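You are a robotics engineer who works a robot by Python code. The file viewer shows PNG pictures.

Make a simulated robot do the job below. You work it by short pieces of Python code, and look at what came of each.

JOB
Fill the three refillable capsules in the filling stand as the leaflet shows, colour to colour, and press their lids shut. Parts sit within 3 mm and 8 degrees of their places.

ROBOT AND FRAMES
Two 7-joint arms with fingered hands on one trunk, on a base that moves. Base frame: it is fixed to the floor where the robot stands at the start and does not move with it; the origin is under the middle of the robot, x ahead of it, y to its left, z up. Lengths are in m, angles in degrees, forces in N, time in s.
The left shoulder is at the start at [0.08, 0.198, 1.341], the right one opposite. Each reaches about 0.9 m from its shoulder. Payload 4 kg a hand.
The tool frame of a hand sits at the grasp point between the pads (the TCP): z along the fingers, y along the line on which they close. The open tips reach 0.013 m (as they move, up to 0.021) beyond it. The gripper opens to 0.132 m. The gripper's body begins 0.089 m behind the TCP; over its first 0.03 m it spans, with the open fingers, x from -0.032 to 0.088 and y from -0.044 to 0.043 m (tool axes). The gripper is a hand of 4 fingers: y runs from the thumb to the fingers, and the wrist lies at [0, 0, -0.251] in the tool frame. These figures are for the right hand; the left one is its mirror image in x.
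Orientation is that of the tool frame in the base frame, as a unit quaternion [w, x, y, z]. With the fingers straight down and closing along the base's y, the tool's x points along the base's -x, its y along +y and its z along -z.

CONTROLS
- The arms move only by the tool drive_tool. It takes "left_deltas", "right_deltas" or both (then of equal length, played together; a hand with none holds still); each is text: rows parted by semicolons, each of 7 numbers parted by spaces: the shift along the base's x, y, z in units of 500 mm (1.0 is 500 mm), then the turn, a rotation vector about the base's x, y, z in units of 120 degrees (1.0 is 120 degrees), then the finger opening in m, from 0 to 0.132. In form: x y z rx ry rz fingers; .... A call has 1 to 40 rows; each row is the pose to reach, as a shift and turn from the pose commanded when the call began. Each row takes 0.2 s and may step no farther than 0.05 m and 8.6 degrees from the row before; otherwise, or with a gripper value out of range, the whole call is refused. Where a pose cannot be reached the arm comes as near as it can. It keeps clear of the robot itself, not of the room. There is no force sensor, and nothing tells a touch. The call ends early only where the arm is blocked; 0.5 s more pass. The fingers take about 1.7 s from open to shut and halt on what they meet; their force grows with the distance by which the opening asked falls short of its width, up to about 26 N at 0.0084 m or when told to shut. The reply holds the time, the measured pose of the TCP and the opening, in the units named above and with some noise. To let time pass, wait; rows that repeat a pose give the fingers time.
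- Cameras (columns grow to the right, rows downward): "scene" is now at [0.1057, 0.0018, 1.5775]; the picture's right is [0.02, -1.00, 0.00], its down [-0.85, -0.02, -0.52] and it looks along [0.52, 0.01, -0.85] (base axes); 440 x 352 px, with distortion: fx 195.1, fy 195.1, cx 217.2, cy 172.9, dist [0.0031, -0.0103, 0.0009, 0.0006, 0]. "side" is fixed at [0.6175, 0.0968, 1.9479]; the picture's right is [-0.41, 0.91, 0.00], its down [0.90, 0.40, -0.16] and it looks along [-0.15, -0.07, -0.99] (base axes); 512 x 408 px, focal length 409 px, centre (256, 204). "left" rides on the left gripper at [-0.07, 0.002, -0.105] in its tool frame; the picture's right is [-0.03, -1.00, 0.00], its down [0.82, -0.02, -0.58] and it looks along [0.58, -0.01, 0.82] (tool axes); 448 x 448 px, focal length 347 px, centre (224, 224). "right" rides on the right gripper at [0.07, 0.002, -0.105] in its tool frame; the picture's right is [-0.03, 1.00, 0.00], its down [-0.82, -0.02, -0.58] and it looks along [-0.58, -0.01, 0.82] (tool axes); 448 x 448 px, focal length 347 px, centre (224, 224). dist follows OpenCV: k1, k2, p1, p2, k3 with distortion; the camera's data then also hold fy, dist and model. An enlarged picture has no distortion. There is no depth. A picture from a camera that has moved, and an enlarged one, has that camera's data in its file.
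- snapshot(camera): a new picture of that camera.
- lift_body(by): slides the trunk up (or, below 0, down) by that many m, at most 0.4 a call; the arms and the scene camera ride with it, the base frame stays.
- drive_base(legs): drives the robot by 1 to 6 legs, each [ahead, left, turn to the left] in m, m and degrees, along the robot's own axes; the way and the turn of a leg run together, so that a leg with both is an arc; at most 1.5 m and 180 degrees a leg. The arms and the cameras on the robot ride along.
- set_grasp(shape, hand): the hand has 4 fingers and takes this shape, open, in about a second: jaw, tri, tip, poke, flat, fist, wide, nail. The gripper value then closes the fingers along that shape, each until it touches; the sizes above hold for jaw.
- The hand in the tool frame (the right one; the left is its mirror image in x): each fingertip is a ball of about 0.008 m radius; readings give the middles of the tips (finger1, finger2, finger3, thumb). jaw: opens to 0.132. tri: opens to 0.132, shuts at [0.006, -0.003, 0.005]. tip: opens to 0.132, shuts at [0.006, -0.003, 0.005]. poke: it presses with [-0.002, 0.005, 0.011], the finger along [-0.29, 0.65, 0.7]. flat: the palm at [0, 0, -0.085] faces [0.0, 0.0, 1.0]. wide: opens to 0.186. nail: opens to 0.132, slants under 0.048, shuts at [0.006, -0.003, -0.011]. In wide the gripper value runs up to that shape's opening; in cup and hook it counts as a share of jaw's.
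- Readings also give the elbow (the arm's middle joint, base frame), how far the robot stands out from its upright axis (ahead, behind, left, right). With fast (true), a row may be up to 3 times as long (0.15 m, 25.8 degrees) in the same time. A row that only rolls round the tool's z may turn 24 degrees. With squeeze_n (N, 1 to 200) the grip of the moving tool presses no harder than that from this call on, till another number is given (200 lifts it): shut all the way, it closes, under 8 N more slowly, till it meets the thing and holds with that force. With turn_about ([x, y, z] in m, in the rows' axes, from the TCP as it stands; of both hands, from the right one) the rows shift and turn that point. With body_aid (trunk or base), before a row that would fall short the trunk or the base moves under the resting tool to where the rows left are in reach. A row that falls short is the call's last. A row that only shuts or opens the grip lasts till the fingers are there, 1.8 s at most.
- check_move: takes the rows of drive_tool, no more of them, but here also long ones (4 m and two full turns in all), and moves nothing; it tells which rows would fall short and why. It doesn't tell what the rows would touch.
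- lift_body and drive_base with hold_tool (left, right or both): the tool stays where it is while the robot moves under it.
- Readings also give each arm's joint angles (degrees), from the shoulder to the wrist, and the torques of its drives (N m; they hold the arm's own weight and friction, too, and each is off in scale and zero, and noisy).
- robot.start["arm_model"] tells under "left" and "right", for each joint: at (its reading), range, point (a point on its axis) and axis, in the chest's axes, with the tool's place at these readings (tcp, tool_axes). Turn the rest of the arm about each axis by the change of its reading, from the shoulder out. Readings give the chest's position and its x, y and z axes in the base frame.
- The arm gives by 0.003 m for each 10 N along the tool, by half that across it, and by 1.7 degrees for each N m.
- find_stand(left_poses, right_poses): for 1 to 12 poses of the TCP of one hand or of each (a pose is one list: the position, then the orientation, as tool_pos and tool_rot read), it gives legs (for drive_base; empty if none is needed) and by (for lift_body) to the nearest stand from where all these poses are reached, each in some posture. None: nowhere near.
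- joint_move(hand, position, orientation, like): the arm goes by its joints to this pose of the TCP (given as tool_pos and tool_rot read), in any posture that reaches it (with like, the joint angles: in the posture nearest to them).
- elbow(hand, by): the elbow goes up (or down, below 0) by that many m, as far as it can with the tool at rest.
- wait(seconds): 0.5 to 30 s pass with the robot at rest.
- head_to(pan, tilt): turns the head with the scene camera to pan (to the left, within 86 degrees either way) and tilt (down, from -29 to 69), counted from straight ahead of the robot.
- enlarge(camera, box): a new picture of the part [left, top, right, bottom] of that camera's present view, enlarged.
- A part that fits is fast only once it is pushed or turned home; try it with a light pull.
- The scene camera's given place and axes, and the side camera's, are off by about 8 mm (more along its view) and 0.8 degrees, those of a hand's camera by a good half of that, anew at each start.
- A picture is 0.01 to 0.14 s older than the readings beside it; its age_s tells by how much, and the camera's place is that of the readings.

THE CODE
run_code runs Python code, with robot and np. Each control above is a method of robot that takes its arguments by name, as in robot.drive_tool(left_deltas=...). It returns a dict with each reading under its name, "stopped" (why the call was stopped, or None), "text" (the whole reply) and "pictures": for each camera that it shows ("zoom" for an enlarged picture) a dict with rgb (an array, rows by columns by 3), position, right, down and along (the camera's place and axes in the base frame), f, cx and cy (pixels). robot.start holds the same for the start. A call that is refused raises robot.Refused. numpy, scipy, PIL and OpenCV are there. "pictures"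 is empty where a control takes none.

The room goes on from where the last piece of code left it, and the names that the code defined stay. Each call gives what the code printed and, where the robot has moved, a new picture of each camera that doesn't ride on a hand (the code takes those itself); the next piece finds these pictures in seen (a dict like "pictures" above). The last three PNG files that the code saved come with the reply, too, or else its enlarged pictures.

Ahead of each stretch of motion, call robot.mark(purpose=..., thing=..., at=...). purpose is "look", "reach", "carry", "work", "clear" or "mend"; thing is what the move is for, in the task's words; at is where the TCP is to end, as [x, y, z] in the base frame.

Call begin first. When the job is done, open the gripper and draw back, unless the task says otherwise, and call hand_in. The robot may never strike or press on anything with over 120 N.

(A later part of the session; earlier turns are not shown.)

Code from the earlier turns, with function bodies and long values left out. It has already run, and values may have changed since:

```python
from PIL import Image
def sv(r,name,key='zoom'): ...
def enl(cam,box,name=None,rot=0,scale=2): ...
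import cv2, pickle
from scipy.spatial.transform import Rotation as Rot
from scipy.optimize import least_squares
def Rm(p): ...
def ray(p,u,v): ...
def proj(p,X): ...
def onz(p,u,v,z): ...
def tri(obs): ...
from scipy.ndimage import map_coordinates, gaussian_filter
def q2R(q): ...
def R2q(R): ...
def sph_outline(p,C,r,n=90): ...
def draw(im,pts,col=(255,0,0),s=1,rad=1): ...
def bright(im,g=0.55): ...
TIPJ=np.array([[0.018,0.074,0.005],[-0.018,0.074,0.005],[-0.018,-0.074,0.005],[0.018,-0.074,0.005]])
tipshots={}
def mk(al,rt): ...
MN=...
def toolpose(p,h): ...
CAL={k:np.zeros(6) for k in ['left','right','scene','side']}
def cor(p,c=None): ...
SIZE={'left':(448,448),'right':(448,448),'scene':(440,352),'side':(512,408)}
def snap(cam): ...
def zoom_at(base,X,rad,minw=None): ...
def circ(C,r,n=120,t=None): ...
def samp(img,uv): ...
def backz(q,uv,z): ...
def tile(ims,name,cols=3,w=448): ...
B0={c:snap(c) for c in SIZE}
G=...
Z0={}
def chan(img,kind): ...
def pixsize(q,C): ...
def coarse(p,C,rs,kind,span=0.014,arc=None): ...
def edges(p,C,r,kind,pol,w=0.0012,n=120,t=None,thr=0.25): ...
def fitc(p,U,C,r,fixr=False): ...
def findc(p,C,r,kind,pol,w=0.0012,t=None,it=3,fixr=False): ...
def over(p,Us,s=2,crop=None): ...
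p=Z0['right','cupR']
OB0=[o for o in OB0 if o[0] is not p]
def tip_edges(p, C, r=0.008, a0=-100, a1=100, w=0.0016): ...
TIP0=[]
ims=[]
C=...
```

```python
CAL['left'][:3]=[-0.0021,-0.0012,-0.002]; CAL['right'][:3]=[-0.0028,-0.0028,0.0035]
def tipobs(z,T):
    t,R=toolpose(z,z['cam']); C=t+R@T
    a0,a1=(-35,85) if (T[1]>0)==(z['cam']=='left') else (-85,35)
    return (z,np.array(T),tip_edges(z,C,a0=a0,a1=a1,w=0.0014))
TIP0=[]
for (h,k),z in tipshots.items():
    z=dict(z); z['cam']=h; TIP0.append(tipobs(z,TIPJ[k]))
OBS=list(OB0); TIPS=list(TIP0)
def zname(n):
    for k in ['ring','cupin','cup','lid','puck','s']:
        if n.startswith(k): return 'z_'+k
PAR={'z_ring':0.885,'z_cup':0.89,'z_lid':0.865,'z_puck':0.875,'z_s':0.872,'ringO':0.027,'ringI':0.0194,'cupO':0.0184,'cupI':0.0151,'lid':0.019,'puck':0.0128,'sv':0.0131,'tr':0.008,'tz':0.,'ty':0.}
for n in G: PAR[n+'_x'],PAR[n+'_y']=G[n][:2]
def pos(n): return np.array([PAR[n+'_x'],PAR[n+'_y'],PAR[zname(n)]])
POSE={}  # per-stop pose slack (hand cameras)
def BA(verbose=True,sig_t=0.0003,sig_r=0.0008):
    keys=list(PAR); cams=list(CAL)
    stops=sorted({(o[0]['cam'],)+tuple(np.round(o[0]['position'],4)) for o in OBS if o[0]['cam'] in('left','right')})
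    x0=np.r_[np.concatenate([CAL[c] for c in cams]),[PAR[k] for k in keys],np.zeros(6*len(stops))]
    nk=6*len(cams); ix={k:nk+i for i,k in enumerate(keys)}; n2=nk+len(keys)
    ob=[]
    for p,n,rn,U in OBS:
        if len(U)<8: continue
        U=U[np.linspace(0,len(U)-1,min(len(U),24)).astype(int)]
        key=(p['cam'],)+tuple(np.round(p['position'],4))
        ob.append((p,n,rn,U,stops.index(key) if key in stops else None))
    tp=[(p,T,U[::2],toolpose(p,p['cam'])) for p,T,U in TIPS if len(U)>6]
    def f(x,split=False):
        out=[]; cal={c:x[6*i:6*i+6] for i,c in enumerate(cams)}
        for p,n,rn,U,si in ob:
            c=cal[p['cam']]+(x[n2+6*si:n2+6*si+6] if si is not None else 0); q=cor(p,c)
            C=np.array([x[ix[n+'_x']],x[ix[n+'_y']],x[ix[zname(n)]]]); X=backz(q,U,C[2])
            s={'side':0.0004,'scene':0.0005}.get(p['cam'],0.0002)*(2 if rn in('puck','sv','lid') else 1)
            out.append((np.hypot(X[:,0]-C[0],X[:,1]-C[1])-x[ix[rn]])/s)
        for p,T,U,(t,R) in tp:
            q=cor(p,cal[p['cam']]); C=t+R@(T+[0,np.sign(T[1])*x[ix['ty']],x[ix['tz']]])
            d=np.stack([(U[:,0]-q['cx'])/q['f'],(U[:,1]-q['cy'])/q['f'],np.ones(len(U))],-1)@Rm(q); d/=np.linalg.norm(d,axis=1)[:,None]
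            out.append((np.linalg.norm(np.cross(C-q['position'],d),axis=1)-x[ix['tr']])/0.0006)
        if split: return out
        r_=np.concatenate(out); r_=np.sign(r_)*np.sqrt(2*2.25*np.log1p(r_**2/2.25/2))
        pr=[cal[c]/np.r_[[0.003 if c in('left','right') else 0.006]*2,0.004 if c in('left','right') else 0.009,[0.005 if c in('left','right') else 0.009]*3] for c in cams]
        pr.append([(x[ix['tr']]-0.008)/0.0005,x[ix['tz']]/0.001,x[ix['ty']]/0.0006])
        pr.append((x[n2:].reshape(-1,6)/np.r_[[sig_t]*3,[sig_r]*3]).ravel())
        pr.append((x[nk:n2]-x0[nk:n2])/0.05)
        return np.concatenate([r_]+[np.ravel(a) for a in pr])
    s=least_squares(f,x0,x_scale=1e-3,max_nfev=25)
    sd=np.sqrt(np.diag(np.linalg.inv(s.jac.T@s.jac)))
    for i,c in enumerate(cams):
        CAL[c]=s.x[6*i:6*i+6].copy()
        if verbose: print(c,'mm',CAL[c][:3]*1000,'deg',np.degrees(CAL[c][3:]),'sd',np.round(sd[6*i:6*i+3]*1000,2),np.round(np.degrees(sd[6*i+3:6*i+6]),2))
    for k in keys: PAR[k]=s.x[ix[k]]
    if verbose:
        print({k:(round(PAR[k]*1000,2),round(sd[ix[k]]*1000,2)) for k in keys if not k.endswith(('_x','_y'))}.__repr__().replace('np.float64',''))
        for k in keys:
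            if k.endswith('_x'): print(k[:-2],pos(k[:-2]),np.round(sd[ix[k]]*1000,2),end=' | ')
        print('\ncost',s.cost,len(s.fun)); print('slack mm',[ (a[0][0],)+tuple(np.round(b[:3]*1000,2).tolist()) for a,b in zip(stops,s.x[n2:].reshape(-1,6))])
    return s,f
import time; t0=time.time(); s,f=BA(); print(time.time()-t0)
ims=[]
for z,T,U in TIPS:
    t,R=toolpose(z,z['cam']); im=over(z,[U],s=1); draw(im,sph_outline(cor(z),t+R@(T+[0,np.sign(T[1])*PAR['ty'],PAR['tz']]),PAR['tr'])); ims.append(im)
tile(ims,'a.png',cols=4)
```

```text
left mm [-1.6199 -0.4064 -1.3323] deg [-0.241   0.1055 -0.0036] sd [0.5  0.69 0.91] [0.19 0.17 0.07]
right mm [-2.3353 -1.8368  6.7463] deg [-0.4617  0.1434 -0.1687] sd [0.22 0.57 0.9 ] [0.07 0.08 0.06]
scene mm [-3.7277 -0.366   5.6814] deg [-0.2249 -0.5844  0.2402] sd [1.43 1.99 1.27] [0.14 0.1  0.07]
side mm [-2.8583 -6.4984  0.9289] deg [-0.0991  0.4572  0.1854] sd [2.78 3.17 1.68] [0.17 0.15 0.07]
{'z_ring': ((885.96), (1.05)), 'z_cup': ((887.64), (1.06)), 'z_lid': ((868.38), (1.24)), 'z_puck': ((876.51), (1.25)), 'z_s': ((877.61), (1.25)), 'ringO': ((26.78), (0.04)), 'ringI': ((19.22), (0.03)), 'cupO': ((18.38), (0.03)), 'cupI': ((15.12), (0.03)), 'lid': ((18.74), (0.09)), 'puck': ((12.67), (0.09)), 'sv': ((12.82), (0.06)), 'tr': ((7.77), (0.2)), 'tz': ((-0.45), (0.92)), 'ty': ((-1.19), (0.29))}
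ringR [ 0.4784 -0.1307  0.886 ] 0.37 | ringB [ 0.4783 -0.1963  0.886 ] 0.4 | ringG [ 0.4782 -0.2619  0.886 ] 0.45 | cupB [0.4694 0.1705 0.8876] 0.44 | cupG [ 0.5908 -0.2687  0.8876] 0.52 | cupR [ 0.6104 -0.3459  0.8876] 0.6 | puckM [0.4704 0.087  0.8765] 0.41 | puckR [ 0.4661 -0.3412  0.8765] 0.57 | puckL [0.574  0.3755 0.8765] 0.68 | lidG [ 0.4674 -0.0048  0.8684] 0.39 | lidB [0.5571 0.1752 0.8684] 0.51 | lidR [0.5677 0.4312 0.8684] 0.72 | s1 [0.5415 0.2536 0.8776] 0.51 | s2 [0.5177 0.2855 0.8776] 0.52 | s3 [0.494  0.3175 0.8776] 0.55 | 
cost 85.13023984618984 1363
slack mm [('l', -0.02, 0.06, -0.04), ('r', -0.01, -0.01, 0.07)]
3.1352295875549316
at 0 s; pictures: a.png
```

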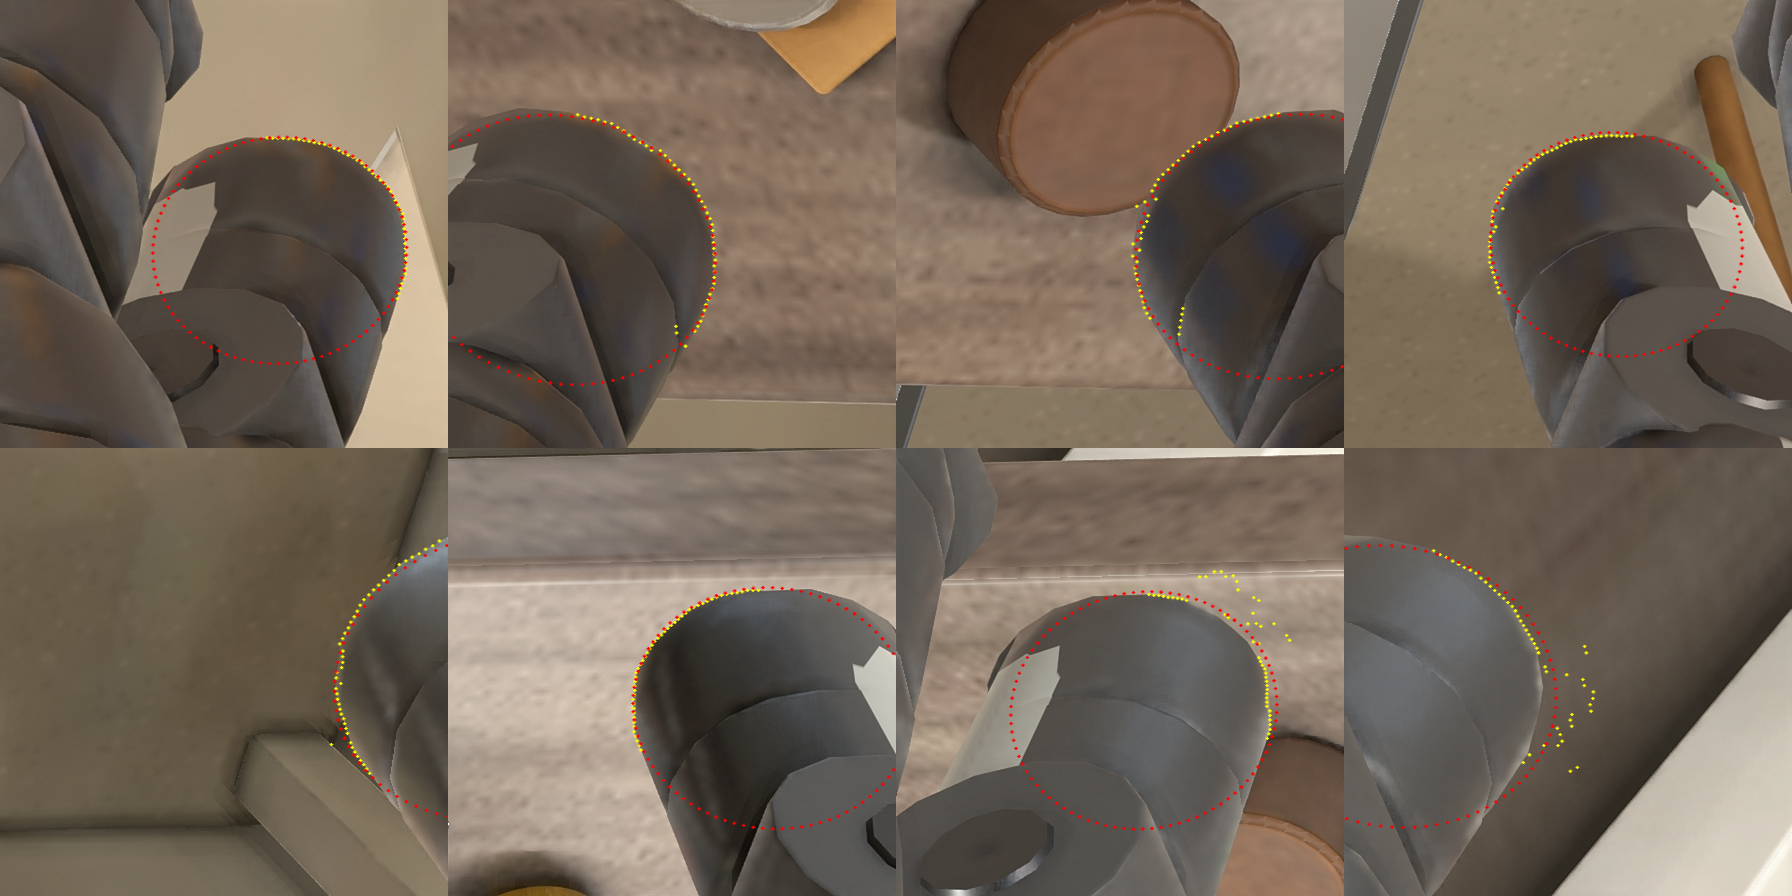

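```python
def rectify(p,C,half=0.03,n=600,az=None):
    # view resampled onto the vertical plane through C that faces the camera
    q=cor(p); d=np.asarray(C)-q['position']; h=np.array([d[0],d[1],0]);h/=np.linalg.norm(h); s_=np.array([h[1],-h[0],0])
    g=np.linspace(-half,half,n); P=np.asarray(C)+g[None,:,None]*s_+g[::-1][:,None,None]*np.array([0,0,1.])
    im=bright(np.clip(samp(p['rgb'].astype(float),proj(q,P)),0,255),0.65).copy()
    for k in np.arange(-half,half+1e-9,0.005):
        j=int(round((k+half)/(2*half)*(n-1))); cv2.line(im,(j,0),(j,12),(255,255,0),1); cv2.line(im,(0,j),(12,j),(255,255,0),1)
    return im
def ovc(p,cs,s=2):
    im=cv2.resize(bright(p['rgb'],0.65),None,fx=s,fy=s,interpolation=cv2.INTER_CUBIC)
    for C,r,col in cs: draw(im,proj(cor(p),circ(C,r,n=90)),col,s)
    return im
def at(n,z): return np.r_[pos(n)[:2],z]
Y=(255,255,0);CY=(0,255,255);MG=(255,0,255)
zt=0.8596
ims=[ovc(Z0['right','cupG'],[(at('cupG',zt),0.015,Y),(at('cupG',0.8856),0.0184,CY),(at('cupG',0.8856),0.016,MG)]),
ovc(Z0['left','cupB'],[(at('cupB',zt),0.015,Y),(at('cupB',zt+0.002),0.0135,CY)]),
ovc(Z0['left','puckM'],[(at('puckM',zt),0.013,Y),(pos('puckM'),0.013,CY)]),
ovc(Z0['right','ringB'],[(pos('ringB'),0.017,Y),(at('ringB',0.870),0.0155,CY),(at('ringB',0.8845),0.0155,MG)]),
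ovc(Z0['left','s2'],[(pos('s2'),0.013,Y),(at('s2',0.8736),0.013,CY)]),
cv2.getRectSubPix(ovc(Z0['scene','lidG'],[(pos('lidG'),0.0188,Y),(at('lidG',zt),0.0188,CY)],s=8),(800,800),tuple(float(a) for a in proj(cor(Z0['scene','lidG']),pos('lidG'))*8))]
tile(ims,'a.png',cols=3,w=660)
S=cor(B0['side']); Hh=cor(B0['scene'])
for nm,uv in [('counter FL',(427,262)),('counter L far',(400,345)),('leaf1 BL',(393,333)),('leaf1 BR',(243,268)),('leaf2 BL',(222,280)),('leaf2 BR',(83,208)),('counter FR',(118,132)),('black',(391,285)),('white ring',(117,176)),('gold',(223,204))]:
    print(nm,onz(S,*uv,zt))
```

```text
counter FL [0.4098 0.4842 0.8596]
counter L far [0.6346 0.495  0.8596]
leaf1 BL [0.6144 0.4681 0.8596]
leaf1 BR [0.6229 0.0498 0.8596]
leaf2 BL [0.6738 0.0126 0.8596]
leaf2 BR [ 0.6551 -0.4109  0.8596]
counter FR [ 0.4259 -0.4232  0.8596]
black [0.504  0.4197 0.8596]
white ring [ 0.5386 -0.3678  0.8596]
gold [ 0.4899 -0.0704  0.8596]
at 0 s; pictures: a.png
```

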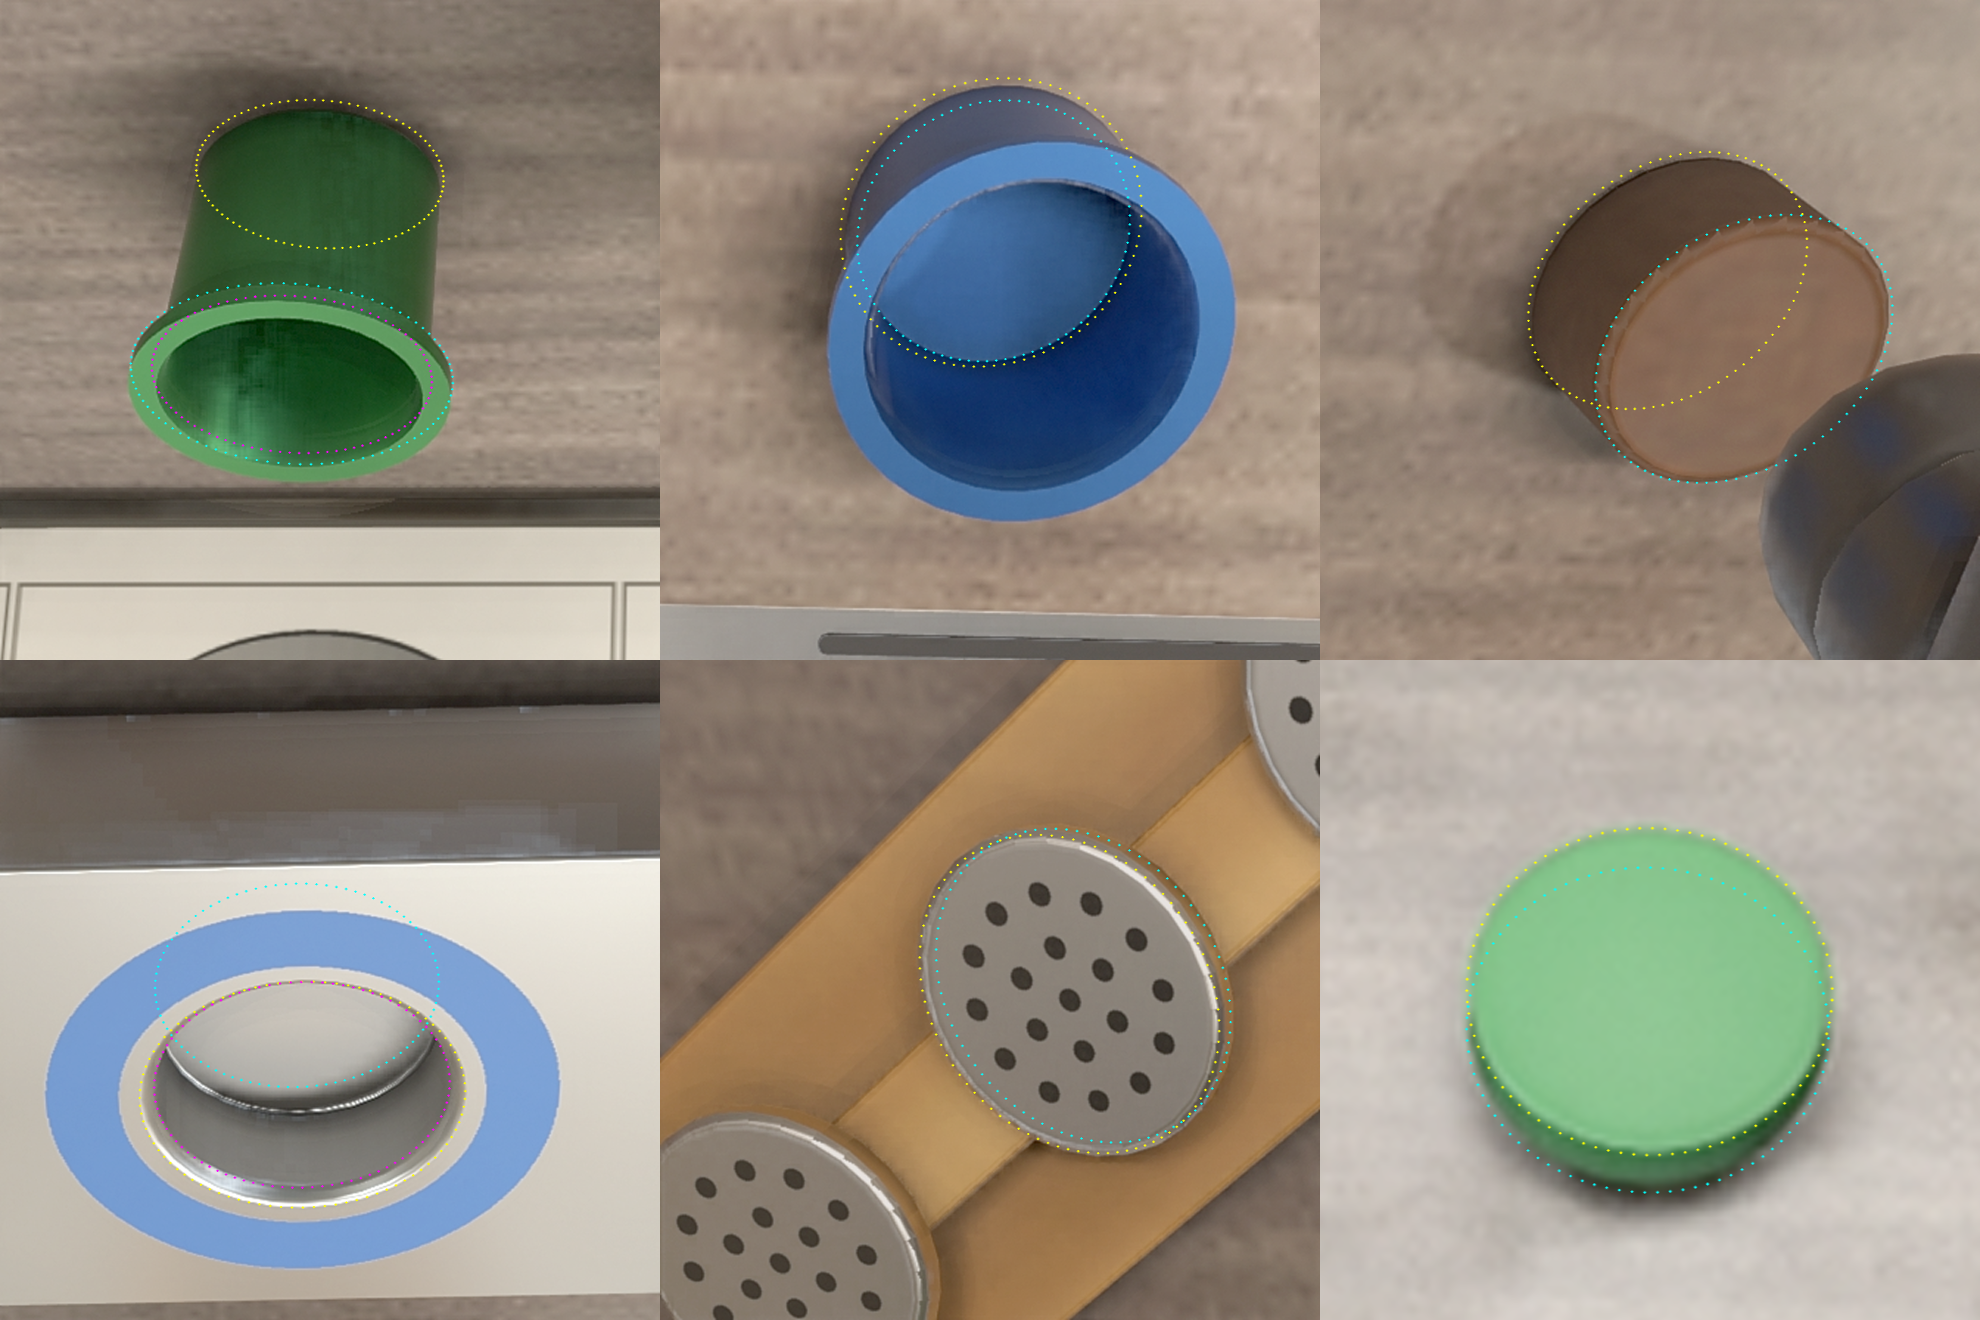

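```python
Lc=cor(B0['left'])
for uv in [(133,192),(150,400)]: print('skirting foot',onz(Lc,143,192,0.0),onz(Lc,163,405,0.0),'top',onz(Lc,133,192,0.08))
tile([B0['side']['rgb']],'a.png',cols=1,w=1280)
tile([enl('side',[380,200,512,408])['rgb'],enl('scene',[60,60,160,260])['rgb']],'b.png',cols=2,w=900)
def Rz(a): return Rot.from_euler('z',a,degrees=True).as_matrix()
R0_=np.diag([-1.,1,-1])
def RT(yaw): return Rz(yaw)@R0_
CMD={h:[toolpose(B0[h],h)[0].copy(),R0_.copy(),0.132] for h in ['left','right']}
def fmt(h,rows):
    p0,R0,_=CMD[h]; out=[]
    for p,R,w in rows:
        rv=Rot.from_matrix(R@R0.T).as_rotvec(degrees=True)
        out.append(' '.join('%.6f'%a for a in np.r_[(np.asarray(p)-p0)/0.5,rv/120,w]))
    return '; '.join(out)
def chk(h,poses):
    r=robot.check_move(**{h+'_deltas':fmt(h,[(p,RT(y),0.05) for p,y in poses])}); print(h,r['text'])
chk('left',[([0.47,0.17,0.93],90),([0.47,0.17,0.885],90),([0.478,0.0,0.95],90),([0.478,-0.196,0.95],90),([0.478,-0.196,0.9],90),([0.478,-0.262,0.93],90),([0.478,-0.262,0.9],90)])
chk('left',[([0.568,0.431,0.93],90),([0.568,0.431,0.87],170)])
chk('right',[([0.61,-0.346,0.93],0),([0.61,-0.346,0.88],0),([0.47,0.087,0.93],0),([0.47,0.087,0.88],0),([0.557,0.175,0.87],0),([0.5415,0.2536,0.88],0)])
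```

```text
skirting foot [-0.0761  0.4904  0.    ] [-1.5654  0.5331  0.    ] top [-0.0305  0.5034  0.08  ]
skirting foot [-0.0761  0.4904  0.    ] [-1.5654  0.5331  0.    ] top [-0.0305  0.5034  0.08  ]
left every row is in reach
left fingertips at the last pose, as now bent (base frame): [[0.403, -0.243, 0.896], [0.403, -0.279, 0.896], [0.551, -0.279, 0.896], [0.551, -0.243, 0.896]]
left every row is in reach
left fingertips at the last pose, as now bent (base frame): [[0.536, 0.363, 0.866], [0.572, 0.356, 0.866], [0.597, 0.502, 0.866], [0.562, 0.508, 0.866]]
right right hand would fall short: row 1, 5, 6 (row 1: the arm would meet the robot's body; short by 0.246 m and 0.0 degrees; no clear posture reaches the last pose from here; it does with the base 0.141 m ahead and 0.141 to the left; with body_aid the robot looks for a place from which the rows are in reach)
right fingertips at the last pose, as now bent (base frame): [[0.523, 0.327, 0.877], [0.559, 0.327, 0.877], [0.559, 0.179, 0.877], [0.523, 0.179, 0.877]]
at 0 s; pictures: scene, side, a.png, b.png
```

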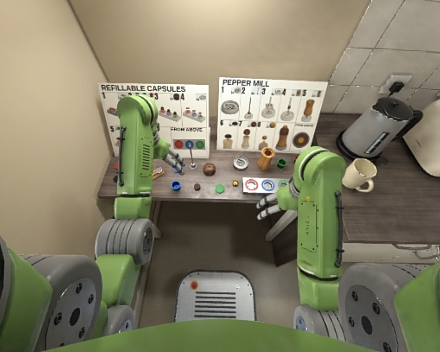

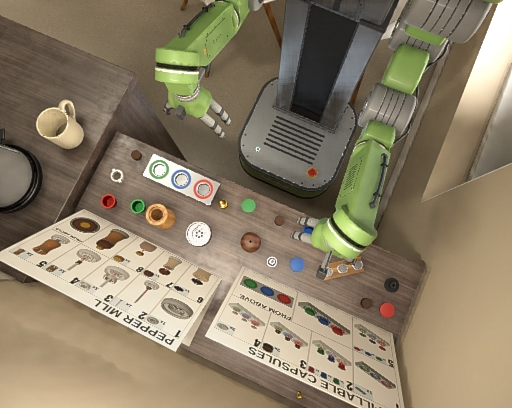

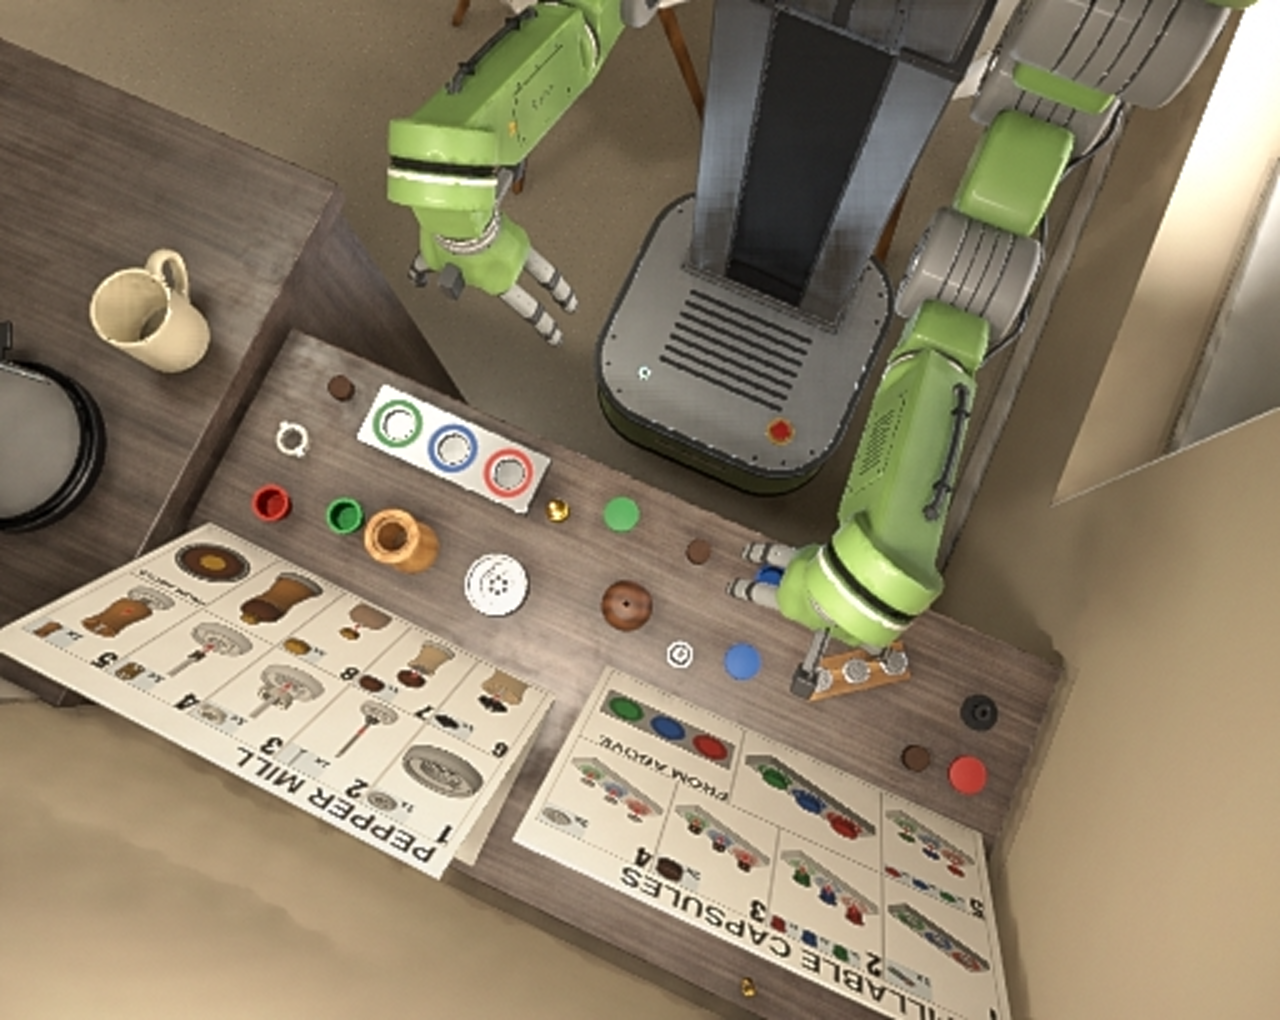

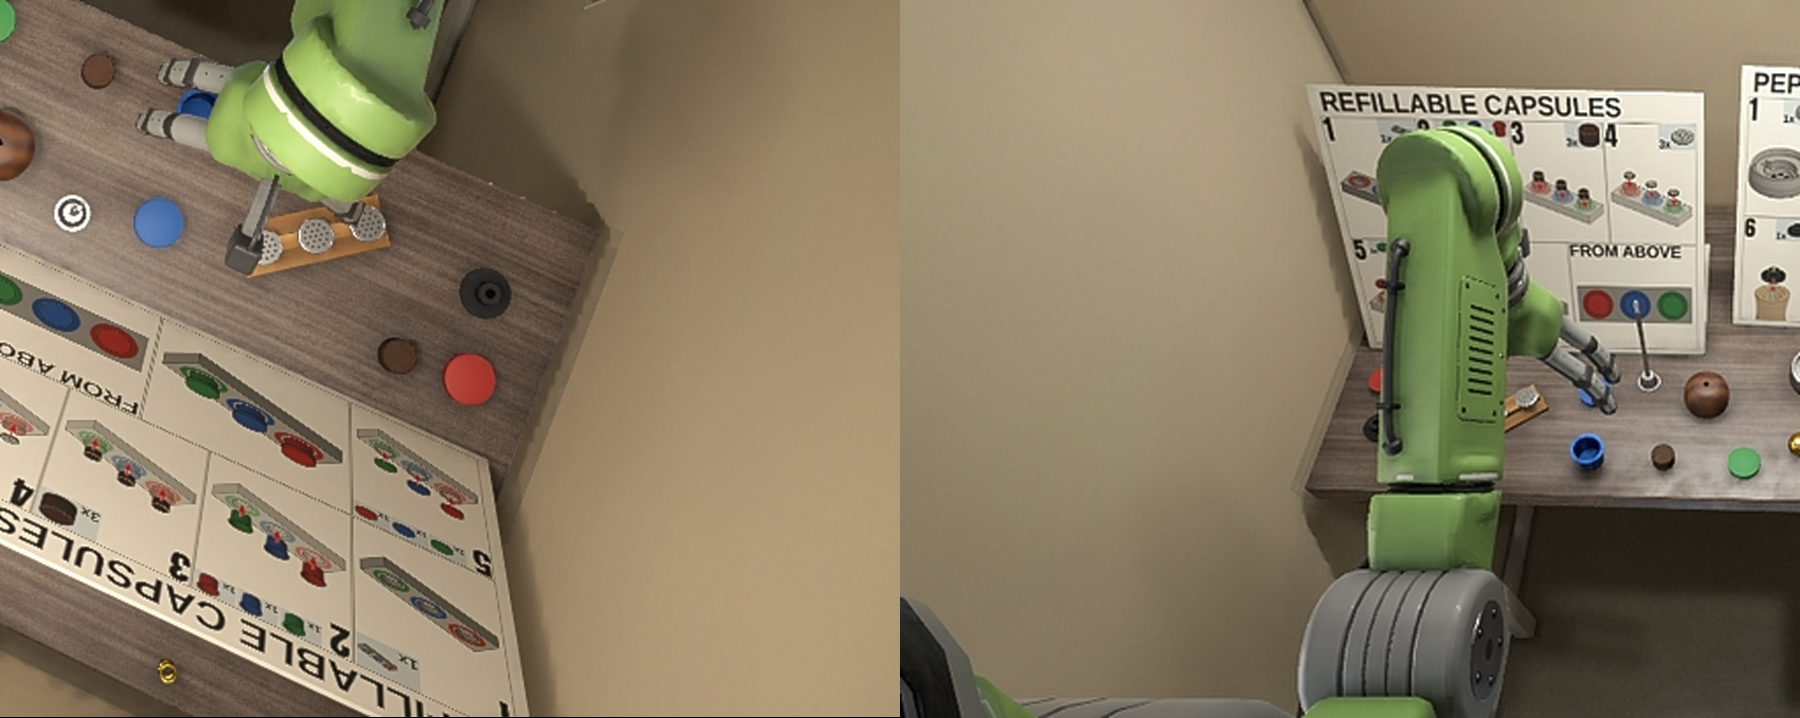

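```python
# state: x y z yaw tiltx tilty w
def SR(s): return Rot.from_rotvec([s[4],s[5],0],degrees=True).as_matrix()@RT(s[3])
ST={h:np.r_[CMD[h][0],0,0,0,0.132] for h in CMD}
def W(p=None,yaw=None,w=None,v=1.0,b=0.03,tilt=None): return dict(p=p,yaw=yaw,w=w,v=v,b=b,tilt=tilt)
def plan(h,wps,s0=None,acc=0.33):
    S=[(ST[h] if s0 is None else s0).copy()]
    for w in wps:
        s=S[-1].copy()
        if w['p'] is not None: s[:3]=w['p']
        if w['yaw'] is not None: s[3]=w['yaw']
        if w['tilt'] is not None: s[4:6]=w['tilt']
        if w['w'] is not None: s[6]=w['w']
        S.append(s)
    D=[];V=[];cur=S[0]
    for i in range(1,len(S)):
        if i<len(S)-1 and wps[i-1]['b']>0:
            l1=np.linalg.norm(S[i][:3]-S[i-1][:3])+1e-9; l2=np.linalg.norm(S[i+1][:3]-S[i][:3])+1e-9; b=wps[i-1]['b']
            A=S[i]+(S[i-1]-S[i])*min(b/l1,0.5); B=S[i]+(S[i+1]-S[i])*min(b/l2,0.5)
            for t in np.linspace(0,1,60,endpoint=False): D.append(cur+(A-cur)*t); V.append(wps[i-1]['v'])
            for t in np.linspace(0,1,40,endpoint=False): D.append((1-t)**2*A+2*t*(1-t)*S[i]+t*t*B); V.append(wps[i-1]['v']*(1-t)+wps[i]['v']*t)
            cur=B
        else:
            for t in np.linspace(0,1,60,endpoint=False): D.append(cur+(S[i]-cur)*t); V.append(wps[i-1]['v'])
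            cur=S[i]
    D.append(S[-1]);V.append(V[-1]);D=np.array(D);V=np.array(V,float);d=np.diff(D,axis=0)
    ds=np.max([np.linalg.norm(d[:,:3],axis=1)/0.04,np.linalg.norm(d[:,3:6],axis=1)/8.2,np.abs(d[:,6])/0.015*np.minimum(V[:-1],1)],axis=0)+1e-9
    V[0]=V[-1]=0.05
    for i in range(1,len(V)): V[i]=min(V[i],np.sqrt(V[i-1]**2+2*acc*ds[i-1]))
    for i in range(len(V)-2,-1,-1): V[i]=min(V[i],np.sqrt(V[i+1]**2+2*acc*ds[i]))
    T=np.r_[0,np.cumsum(ds/(0.5*(V[1:]+V[:-1])))]; n=max(1,int(np.ceil(T[-1]-0.02)))
    tt=np.arange(1,n+1)*T[-1]/n
    return np.stack([np.interp(tt,T,D[:,k]) for k in range(7)],-1)
def rows_txt(h,rows):
    s0=ST[h];R0=SR(s0);out=[]
    for s in rows:
        rv=Rot.from_matrix(SR(s)@R0.T).as_rotvec(degrees=True)
        out.append(' '.join('%.6f'%a for a in np.r_[(s[:3]-s0[:3])/0.5,rv/120,np.clip(s[6],0,0.132)]))
    return '; '.join(out)
def pad(pl):
    n=max(len(v) for v in pl.values()); return {h:np.vstack([v]+[v[-1:]]*(n-len(v))) for h,v in pl.items()}
def check(**pl):
    pl=pad(pl); r=robot.check_move(**{h+'_deltas':rows_txt(h,v) for h,v in pl.items()}); print({h:len(v) for h,v in pl.items()},r['text']); return r
LOG=[]; B={}
def meas(h):
    B[h]=snap(h); t,R=toolpose(B[h],h); return t,R
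def go(sq=None,quiet=False,**pl):
    global last
    pl=pad(pl); kw={h+'_deltas':rows_txt(h,v) for h,v in pl.items()}
    if sq is not None: kw['squeeze_n']=sq
    r=robot.drive_tool(**kw); last=r
    for h,v in pl.items(): ST[h]=v[-1].copy()
    print('t',r['time'],'rows',len(v),'stopped',r['stopped'])
    if r['stopped']: print(r['text'])
    for h in pl:
        t,R=meas(h); e=Rot.from_matrix(R@SR(ST[h]).T).as_rotvec(degrees=True)
        LOG.append((h,ST[h].copy(),t,R,{k:r[k] for k in r if k!='pictures'}))
        print(h,'tcp',t,'err mm',np.round((t-ST[h][:3])*1000,2),'deg',np.round(e,2),'read-cam',np.round((np.array(r[h+'_tool_pos'])-t)*1000,1),'width',r[h+'_width'])
        if not quiet: print('   tips',r[h+'_fingertips'],'\n   q',r[h+'_joint angles'],'tau',r[h+'_joint torques'])
    return r
pl_=plan('left',[W(at('cupB',0.93),yaw=45,w=0.042)])
pr_=plan('right',[W([0.50,-0.335,0.985],yaw=12,w=0.06,b=0.06),W(at('cupR',0.93),yaw=20,w=0.042)])
print(pl_);print(pr_)
check(left=pl_,right=pr_);
```

```text
[[ 0.4861  0.2064  0.9844  1.5328  0.      0.      0.1289]
 [ 0.4846  0.2032  0.9795  5.3948  0.      0.      0.1212]
 [ 0.4823  0.1981  0.9718 11.5818  0.      0.      0.1088]
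 [ 0.4795  0.1921  0.9627 18.8603  0.      0.      0.0943]
 [ 0.4767  0.1861  0.9536 26.1397  0.      0.      0.0797]
 [ 0.4739  0.1801  0.9445 33.4182  0.      0.      0.0652]
 [ 0.4715  0.175   0.9367 39.6052  0.      0.      0.0528]
 [ 0.47    0.1718  0.9319 43.4672  0.      0.      0.0451]
 [ 0.4694  0.1705  0.93   45.      0.      0.      0.042 ]]
[[ 0.3366 -0.2068  0.985   0.4184  0.      0.      0.1295]
 [ 0.3514 -0.2184  0.985   1.4629  0.      0.      0.1232]
 [ 0.375  -0.2369  0.985   3.1364  0.      0.      0.1132]
 [ 0.404  -0.2597  0.985   5.1923  0.      0.      0.1008]
 [ 0.433  -0.2825  0.985   7.2533  0.      0.      0.0885]
 [ 0.4623 -0.305   0.9847  9.3271  0.      0.      0.0762]
 [ 0.4938 -0.3236  0.9802 11.5769  0.      0.      0.0651]
 [ 0.5271 -0.3357  0.97   13.9694  0.      0.      0.0564]
 [ 0.5603 -0.341   0.955  16.3681  0.      0.      0.0502]
 [ 0.587  -0.3436  0.9416 18.3061  0.      0.      0.0458]
 [ 0.6038 -0.3453  0.9333 19.5168  0.      0.      0.0431]
 [ 0.6104 -0.3459  0.93   20.      0.      0.      0.042 ]]
{'left': 12, 'right': 12} right hand would fall short: row 3, 4, 5, 6, 7, 8, 9, 10, 11, 12 (row 3: the arm would meet the robot's body; short by 0.016 m and 1.0 degrees; another posture of the arm reaches the last pose; with body_aid the robot looks for a place from which the rows are in reach)
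left fingertips at the last pose, as now bent (base frame): [[0.429, 0.237, 0.926], [0.403, 0.211, 0.926], [0.508, 0.107, 0.926], [0.533, 0.132, 0.926]]
right fingertips at the last pose, as now bent (base frame): [[0.567, -0.283, 0.927], [0.601, -0.271, 0.927], [0.652, -0.41, 0.927], [0.618, -0.423, 0.927]]
at 0 s; pictures: scene, side
```

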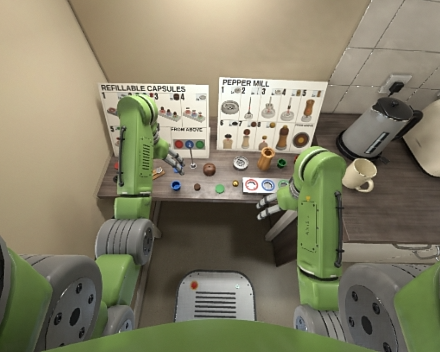

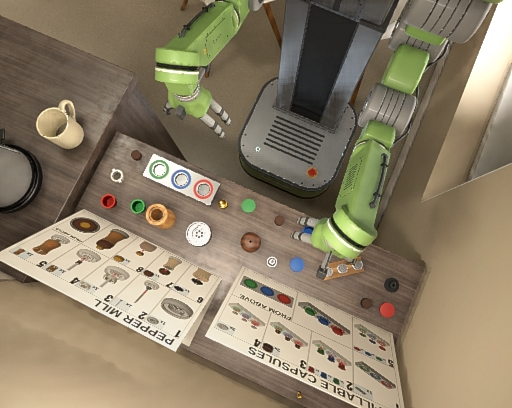

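```python
pr_=plan('right',[W([0.47,-0.215,0.985],yaw=6,w=0.085,b=0.08),W([0.575,-0.325,0.97],yaw=16,w=0.05,b=0.04),W(at('cupR',0.93),yaw=20,w=0.042)])
check(left=pl_,right=pr_);
```

```text
{'left': 12, 'right': 12} every row is in reach
left fingertips at the last pose, as now bent (base frame): [[0.429, 0.237, 0.926], [0.403, 0.211, 0.926], [0.508, 0.107, 0.926], [0.533, 0.132, 0.926]]
right fingertips at the last pose, as now bent (base frame): [[0.567, -0.283, 0.927], [0.601, -0.271, 0.927], [0.652, -0.41, 0.927], [0.618, -0.423, 0.927]]
at 0 s; pictures: scene, side
```

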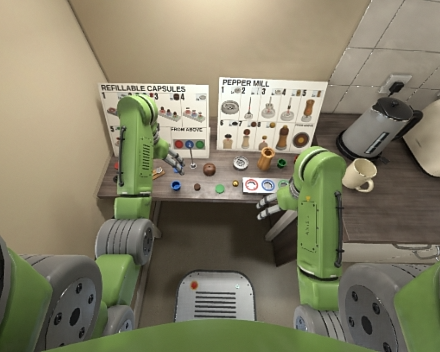

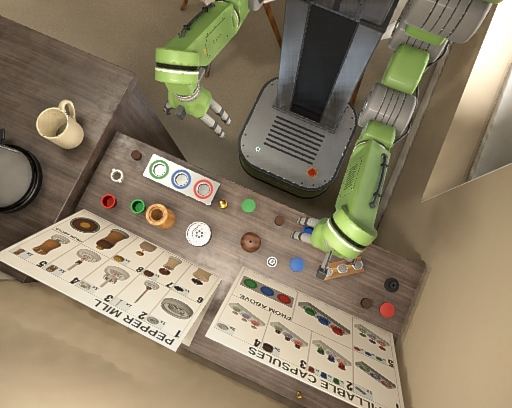

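```python
robot.mark(purpose='reach',thing='red capsule (right hand) and blue capsule (left hand)',at=at('cupR',0.93).tolist())
go(left=pl_,right=pr_)
tile([B['left']['rgb'],B['right']['rgb']],'a.png',cols=2,w=896)
```

```text
t 3.6 rows 12 stopped None
left tcp [0.4683 0.1702 0.9311] err mm [-1.17 -0.3   1.07] deg [ 0.29 -0.09 -0.17] read-cam [-1.   1.7 -0.2] width 0.0413
   tips [[-0.0173, 0.0293, 0.006], [0.0181, 0.0287, 0.0054], [0.018, -0.0286, 0.0061], [-0.0177, -0.0291, 0.0053]] 
   q [-3.9, -20.7, 69.2, 64.2, 119.9, 147.6, -101.3] tau [0.26, 8.1, 11.69, 5.89, -0.01, 0.08, -0.01]
right tcp [ 0.6103 -0.3476  0.9317] err mm [-0.11 -1.67  1.69] deg [-0.16  0.22  0.17] read-cam [-0.  -1.2  0.6] width 0.0421
   tips [[0.0187, 0.0293, 0.0054], [-0.0174, 0.0297, 0.0061], [-0.0185, -0.029, 0.0045], [0.0183, -0.029, 0.0046]] 
   q [15.8, 25.6, 42.7, 33.2, 135.0, 126.7, 9.2] tau [0.67, 18.58, 11.66, 6.09, -0.06, -0.06, 0.08]
at 4 s; pictures: scene, side, a.png
```

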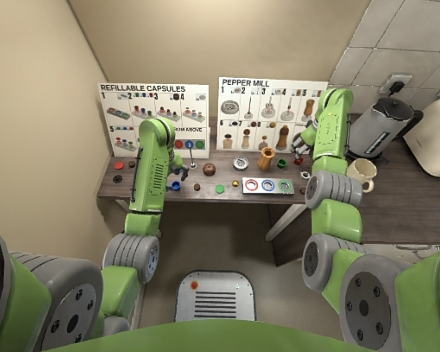

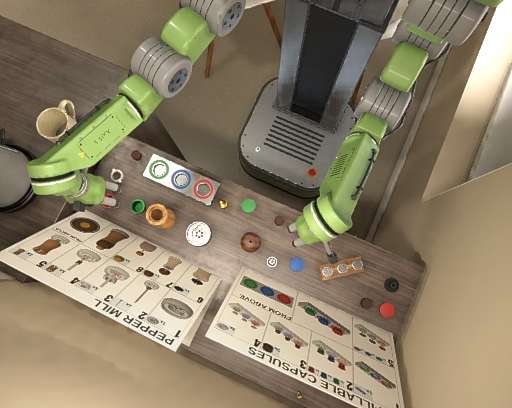

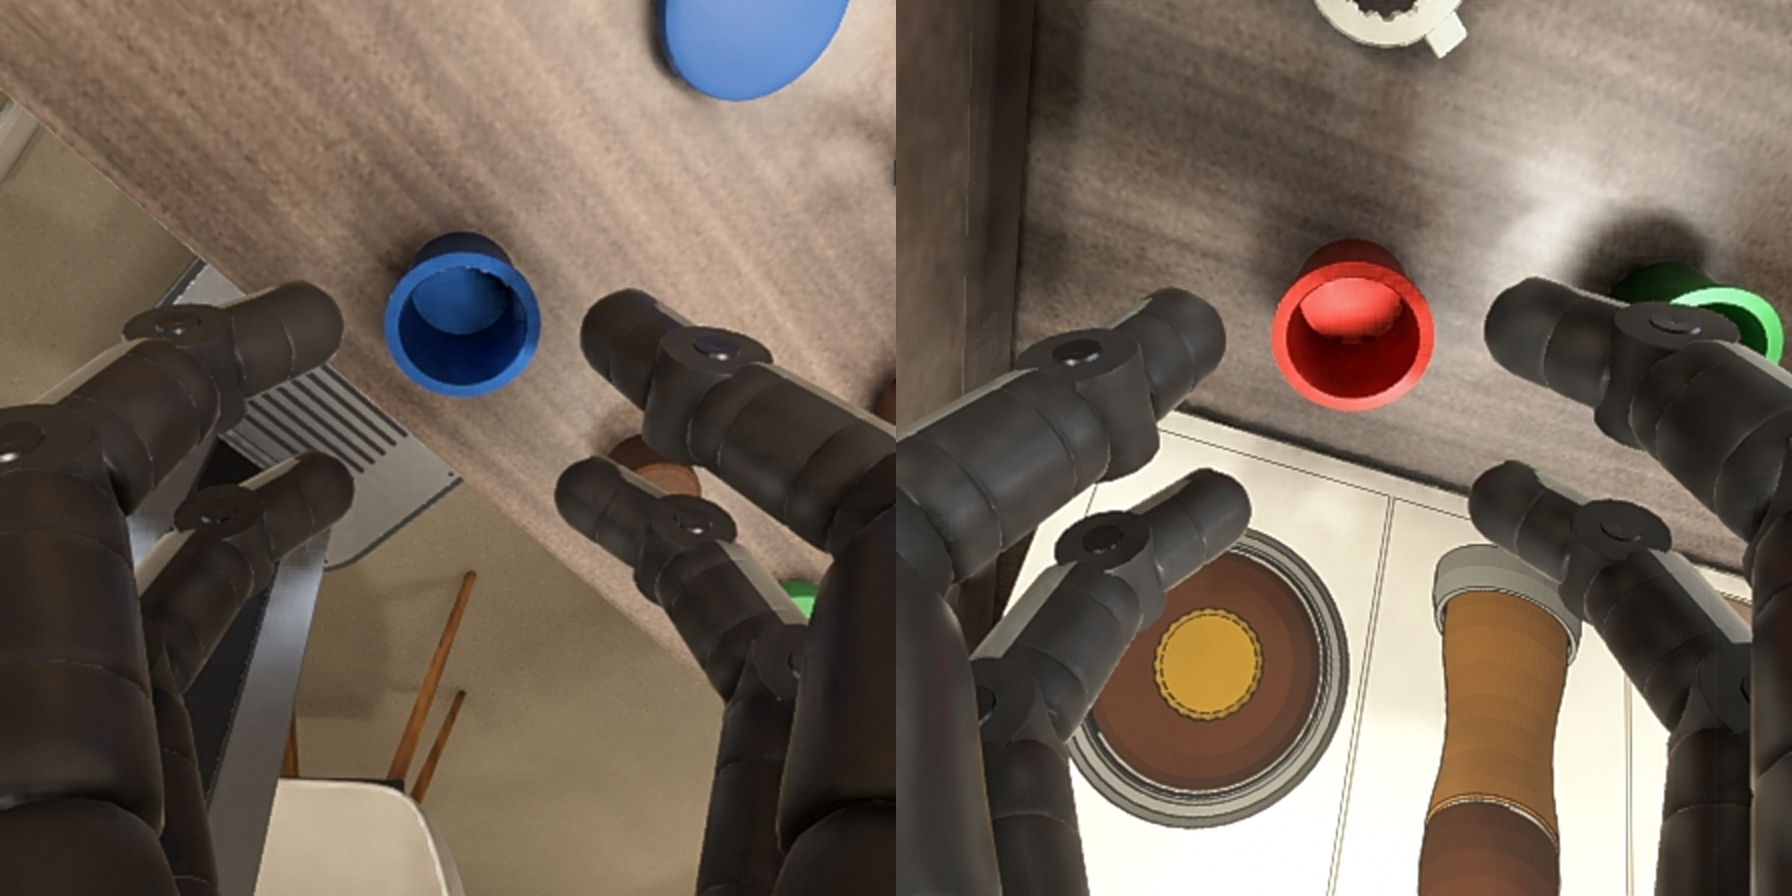

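```python
def spec_of(n):
    if n.startswith('ring'): return [('ringO',n[-1],1),('ringI',n[-1],-1)]
    if n.startswith('cup'): return [('cupO',n[-1].lower(),1),('cupI',n[-1].lower(),-1)] if n[-1]=='R' else [('cupO',n[-1],1),('cupI',n[-1].lower(),-1)]
    if n.startswith('lid'): return [('lid',n[-1],1)]
    if n.startswith('puck'): return [('puck','P',1)]
    return [('sv','W',1)]
def observe(cam,names,add=True,span=0.004,only=None):
    ims=[]; res={}
    for n in names:
        spec=spec_of(n); C0=pos(n); p=zoom_at(B[cam],C0,PAR[spec[0][0]]+0.008)
        if only: spec=[s for s in spec if s[0] in only]
        if n.startswith('cup') and n[-1]=='R': spec=[(s[0],'R' if s[0]=='cupO' else 'r',s[2]) for s in spec]
        C=coarse(p,C0,[(PAR[s[0]],s[2]) for s in spec],spec[0][1],span=span); Us=[]
        for rn,kind,pol in spec:
            C1,r1,U=findc(p,C,PAR[rn],kind,pol,w=0.0009); Us.append(U)
            if add: OBS.append((p,n,rn,U))
            print(cam,n,rn,C1,'d mm',np.round((C1-C0)[:2]*1000,2),'r',round(r1*1000,2),'/',round(PAR[rn]*1000,2),len(U)); res[n]=C1
        ims.append(over(p,Us,crop=True))
    return ims,res
ims=observe('left',['cupB'])[0]+observe('right',['cupR'])[0]
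B['scene']=snap('scene'); B['side']=snap('side')
print(B['scene']['position'],B['scene']['along'],B['scene']['right'],last['robot x, y, heading'],last['chest position'],last['chest axes'])
ims+=observe('scene',['ringR','ringB','ringG','lidR','lidB','lidG','puckL','s2','s3','cupG'],add=False)[0]
ims+=observe('side',['cupB','s1','s3'],add=True)[0]
tile(ims,'a.png',cols=5,w=360)
```

```text
left cupB cupO [0.4695 0.1695 0.8876] d mm [ 0.08 -1.08] r 18.37 / 18.38 117
left cupB cupI [0.4695 0.1695 0.8876] d mm [ 0.09 -1.09] r 15.16 / 15.12 117
right cupR cupO [ 0.6126 -0.3476  0.8876] d mm [ 2.18 -1.62] r 18.4 / 18.38 120
right cupR cupI [ 0.6126 -0.3476  0.8876] d mm [ 2.16 -1.62] r 15.18 / 15.12 114
[0.1076 0.001  1.577 ] [ 0.5181  0.0132 -0.8552] [ 0.0246 -0.9997 -0.0006] [0.0006, -0.0001, 0.2] [0.003, -0.0014, 1.3405] [[1.0, 0.0, -0.0026], [0.0, 1.0, 0.0005], [0.0026, -0.0005, 1.0]]
scene ringR ringO [ 0.4782 -0.1307  0.886 ] d mm [-0.16  0.02] r 26.75 / 26.78 120
scene ringR ringI [ 0.4782 -0.1306  0.886 ] d mm [-0.2   0.05] r 19.28 / 19.22 120
scene ringB ringO [ 0.4784 -0.1965  0.886 ] d mm [ 0.15 -0.16] r 26.77 / 26.78 120
scene ringB ringI [ 0.4784 -0.1965  0.886 ] d mm [ 0.15 -0.18] r 19.28 / 19.22 120
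scene ringG ringO [ 0.4783 -0.262   0.886 ] d mm [ 0.1  -0.16] r 26.75 / 26.78 120
scene ringG ringI [ 0.4783 -0.2621  0.886 ] d mm [ 0.09 -0.19] r 19.29 / 19.22 120
scene lidR lid [0.5679 0.4321 0.8684] d mm [0.12 0.9 ] r 18.67 / 18.74 117
scene lidB lid [0.5548 0.174  0.8684] d mm [-2.3  -1.21] r 19.66 / 18.74 71
scene lidG lid [ 0.4673 -0.0046  0.8684] d mm [-0.08  0.15] r 18.67 / 18.74 115
scene puckL puck [0.574  0.376  0.8765] d mm [0.05 0.55] r 12.77 / 12.67 120
scene s2 sv [0.5135 0.2812 0.8776] d mm [-4.21 -4.31] r 12.75 / 12.82 71
scene s3 sv [0.4909 0.3165 0.8776] d mm [-3.14 -1.  ] r 15.02 / 12.82 42
scene cupG cupO [ 0.5907 -0.2688  0.8876] d mm [-0.13 -0.05] r 18.48 / 18.38 120
scene cupG cupI [ 0.5907 -0.2688  0.8876] d mm [-0.05 -0.07] r 15.02 / 15.12 120
side cupB cupO [0.4658 0.1686 0.8876] d mm [-3.6  -1.91] r 18.52 / 18.38 51
side cupB cupI [0.466  0.1678 0.8876] d mm [-3.48 -2.78] r 15.02 / 15.12 46
side s1 sv [0.5416 0.2534 0.8776] d mm [ 0.11 -0.24] r 12.85 / 12.82 120
side s3 sv [0.4941 0.3174 0.8776] d mm [ 0.04 -0.08] r 13.03 / 12.82 120
at 4 s; pictures: a.png
```

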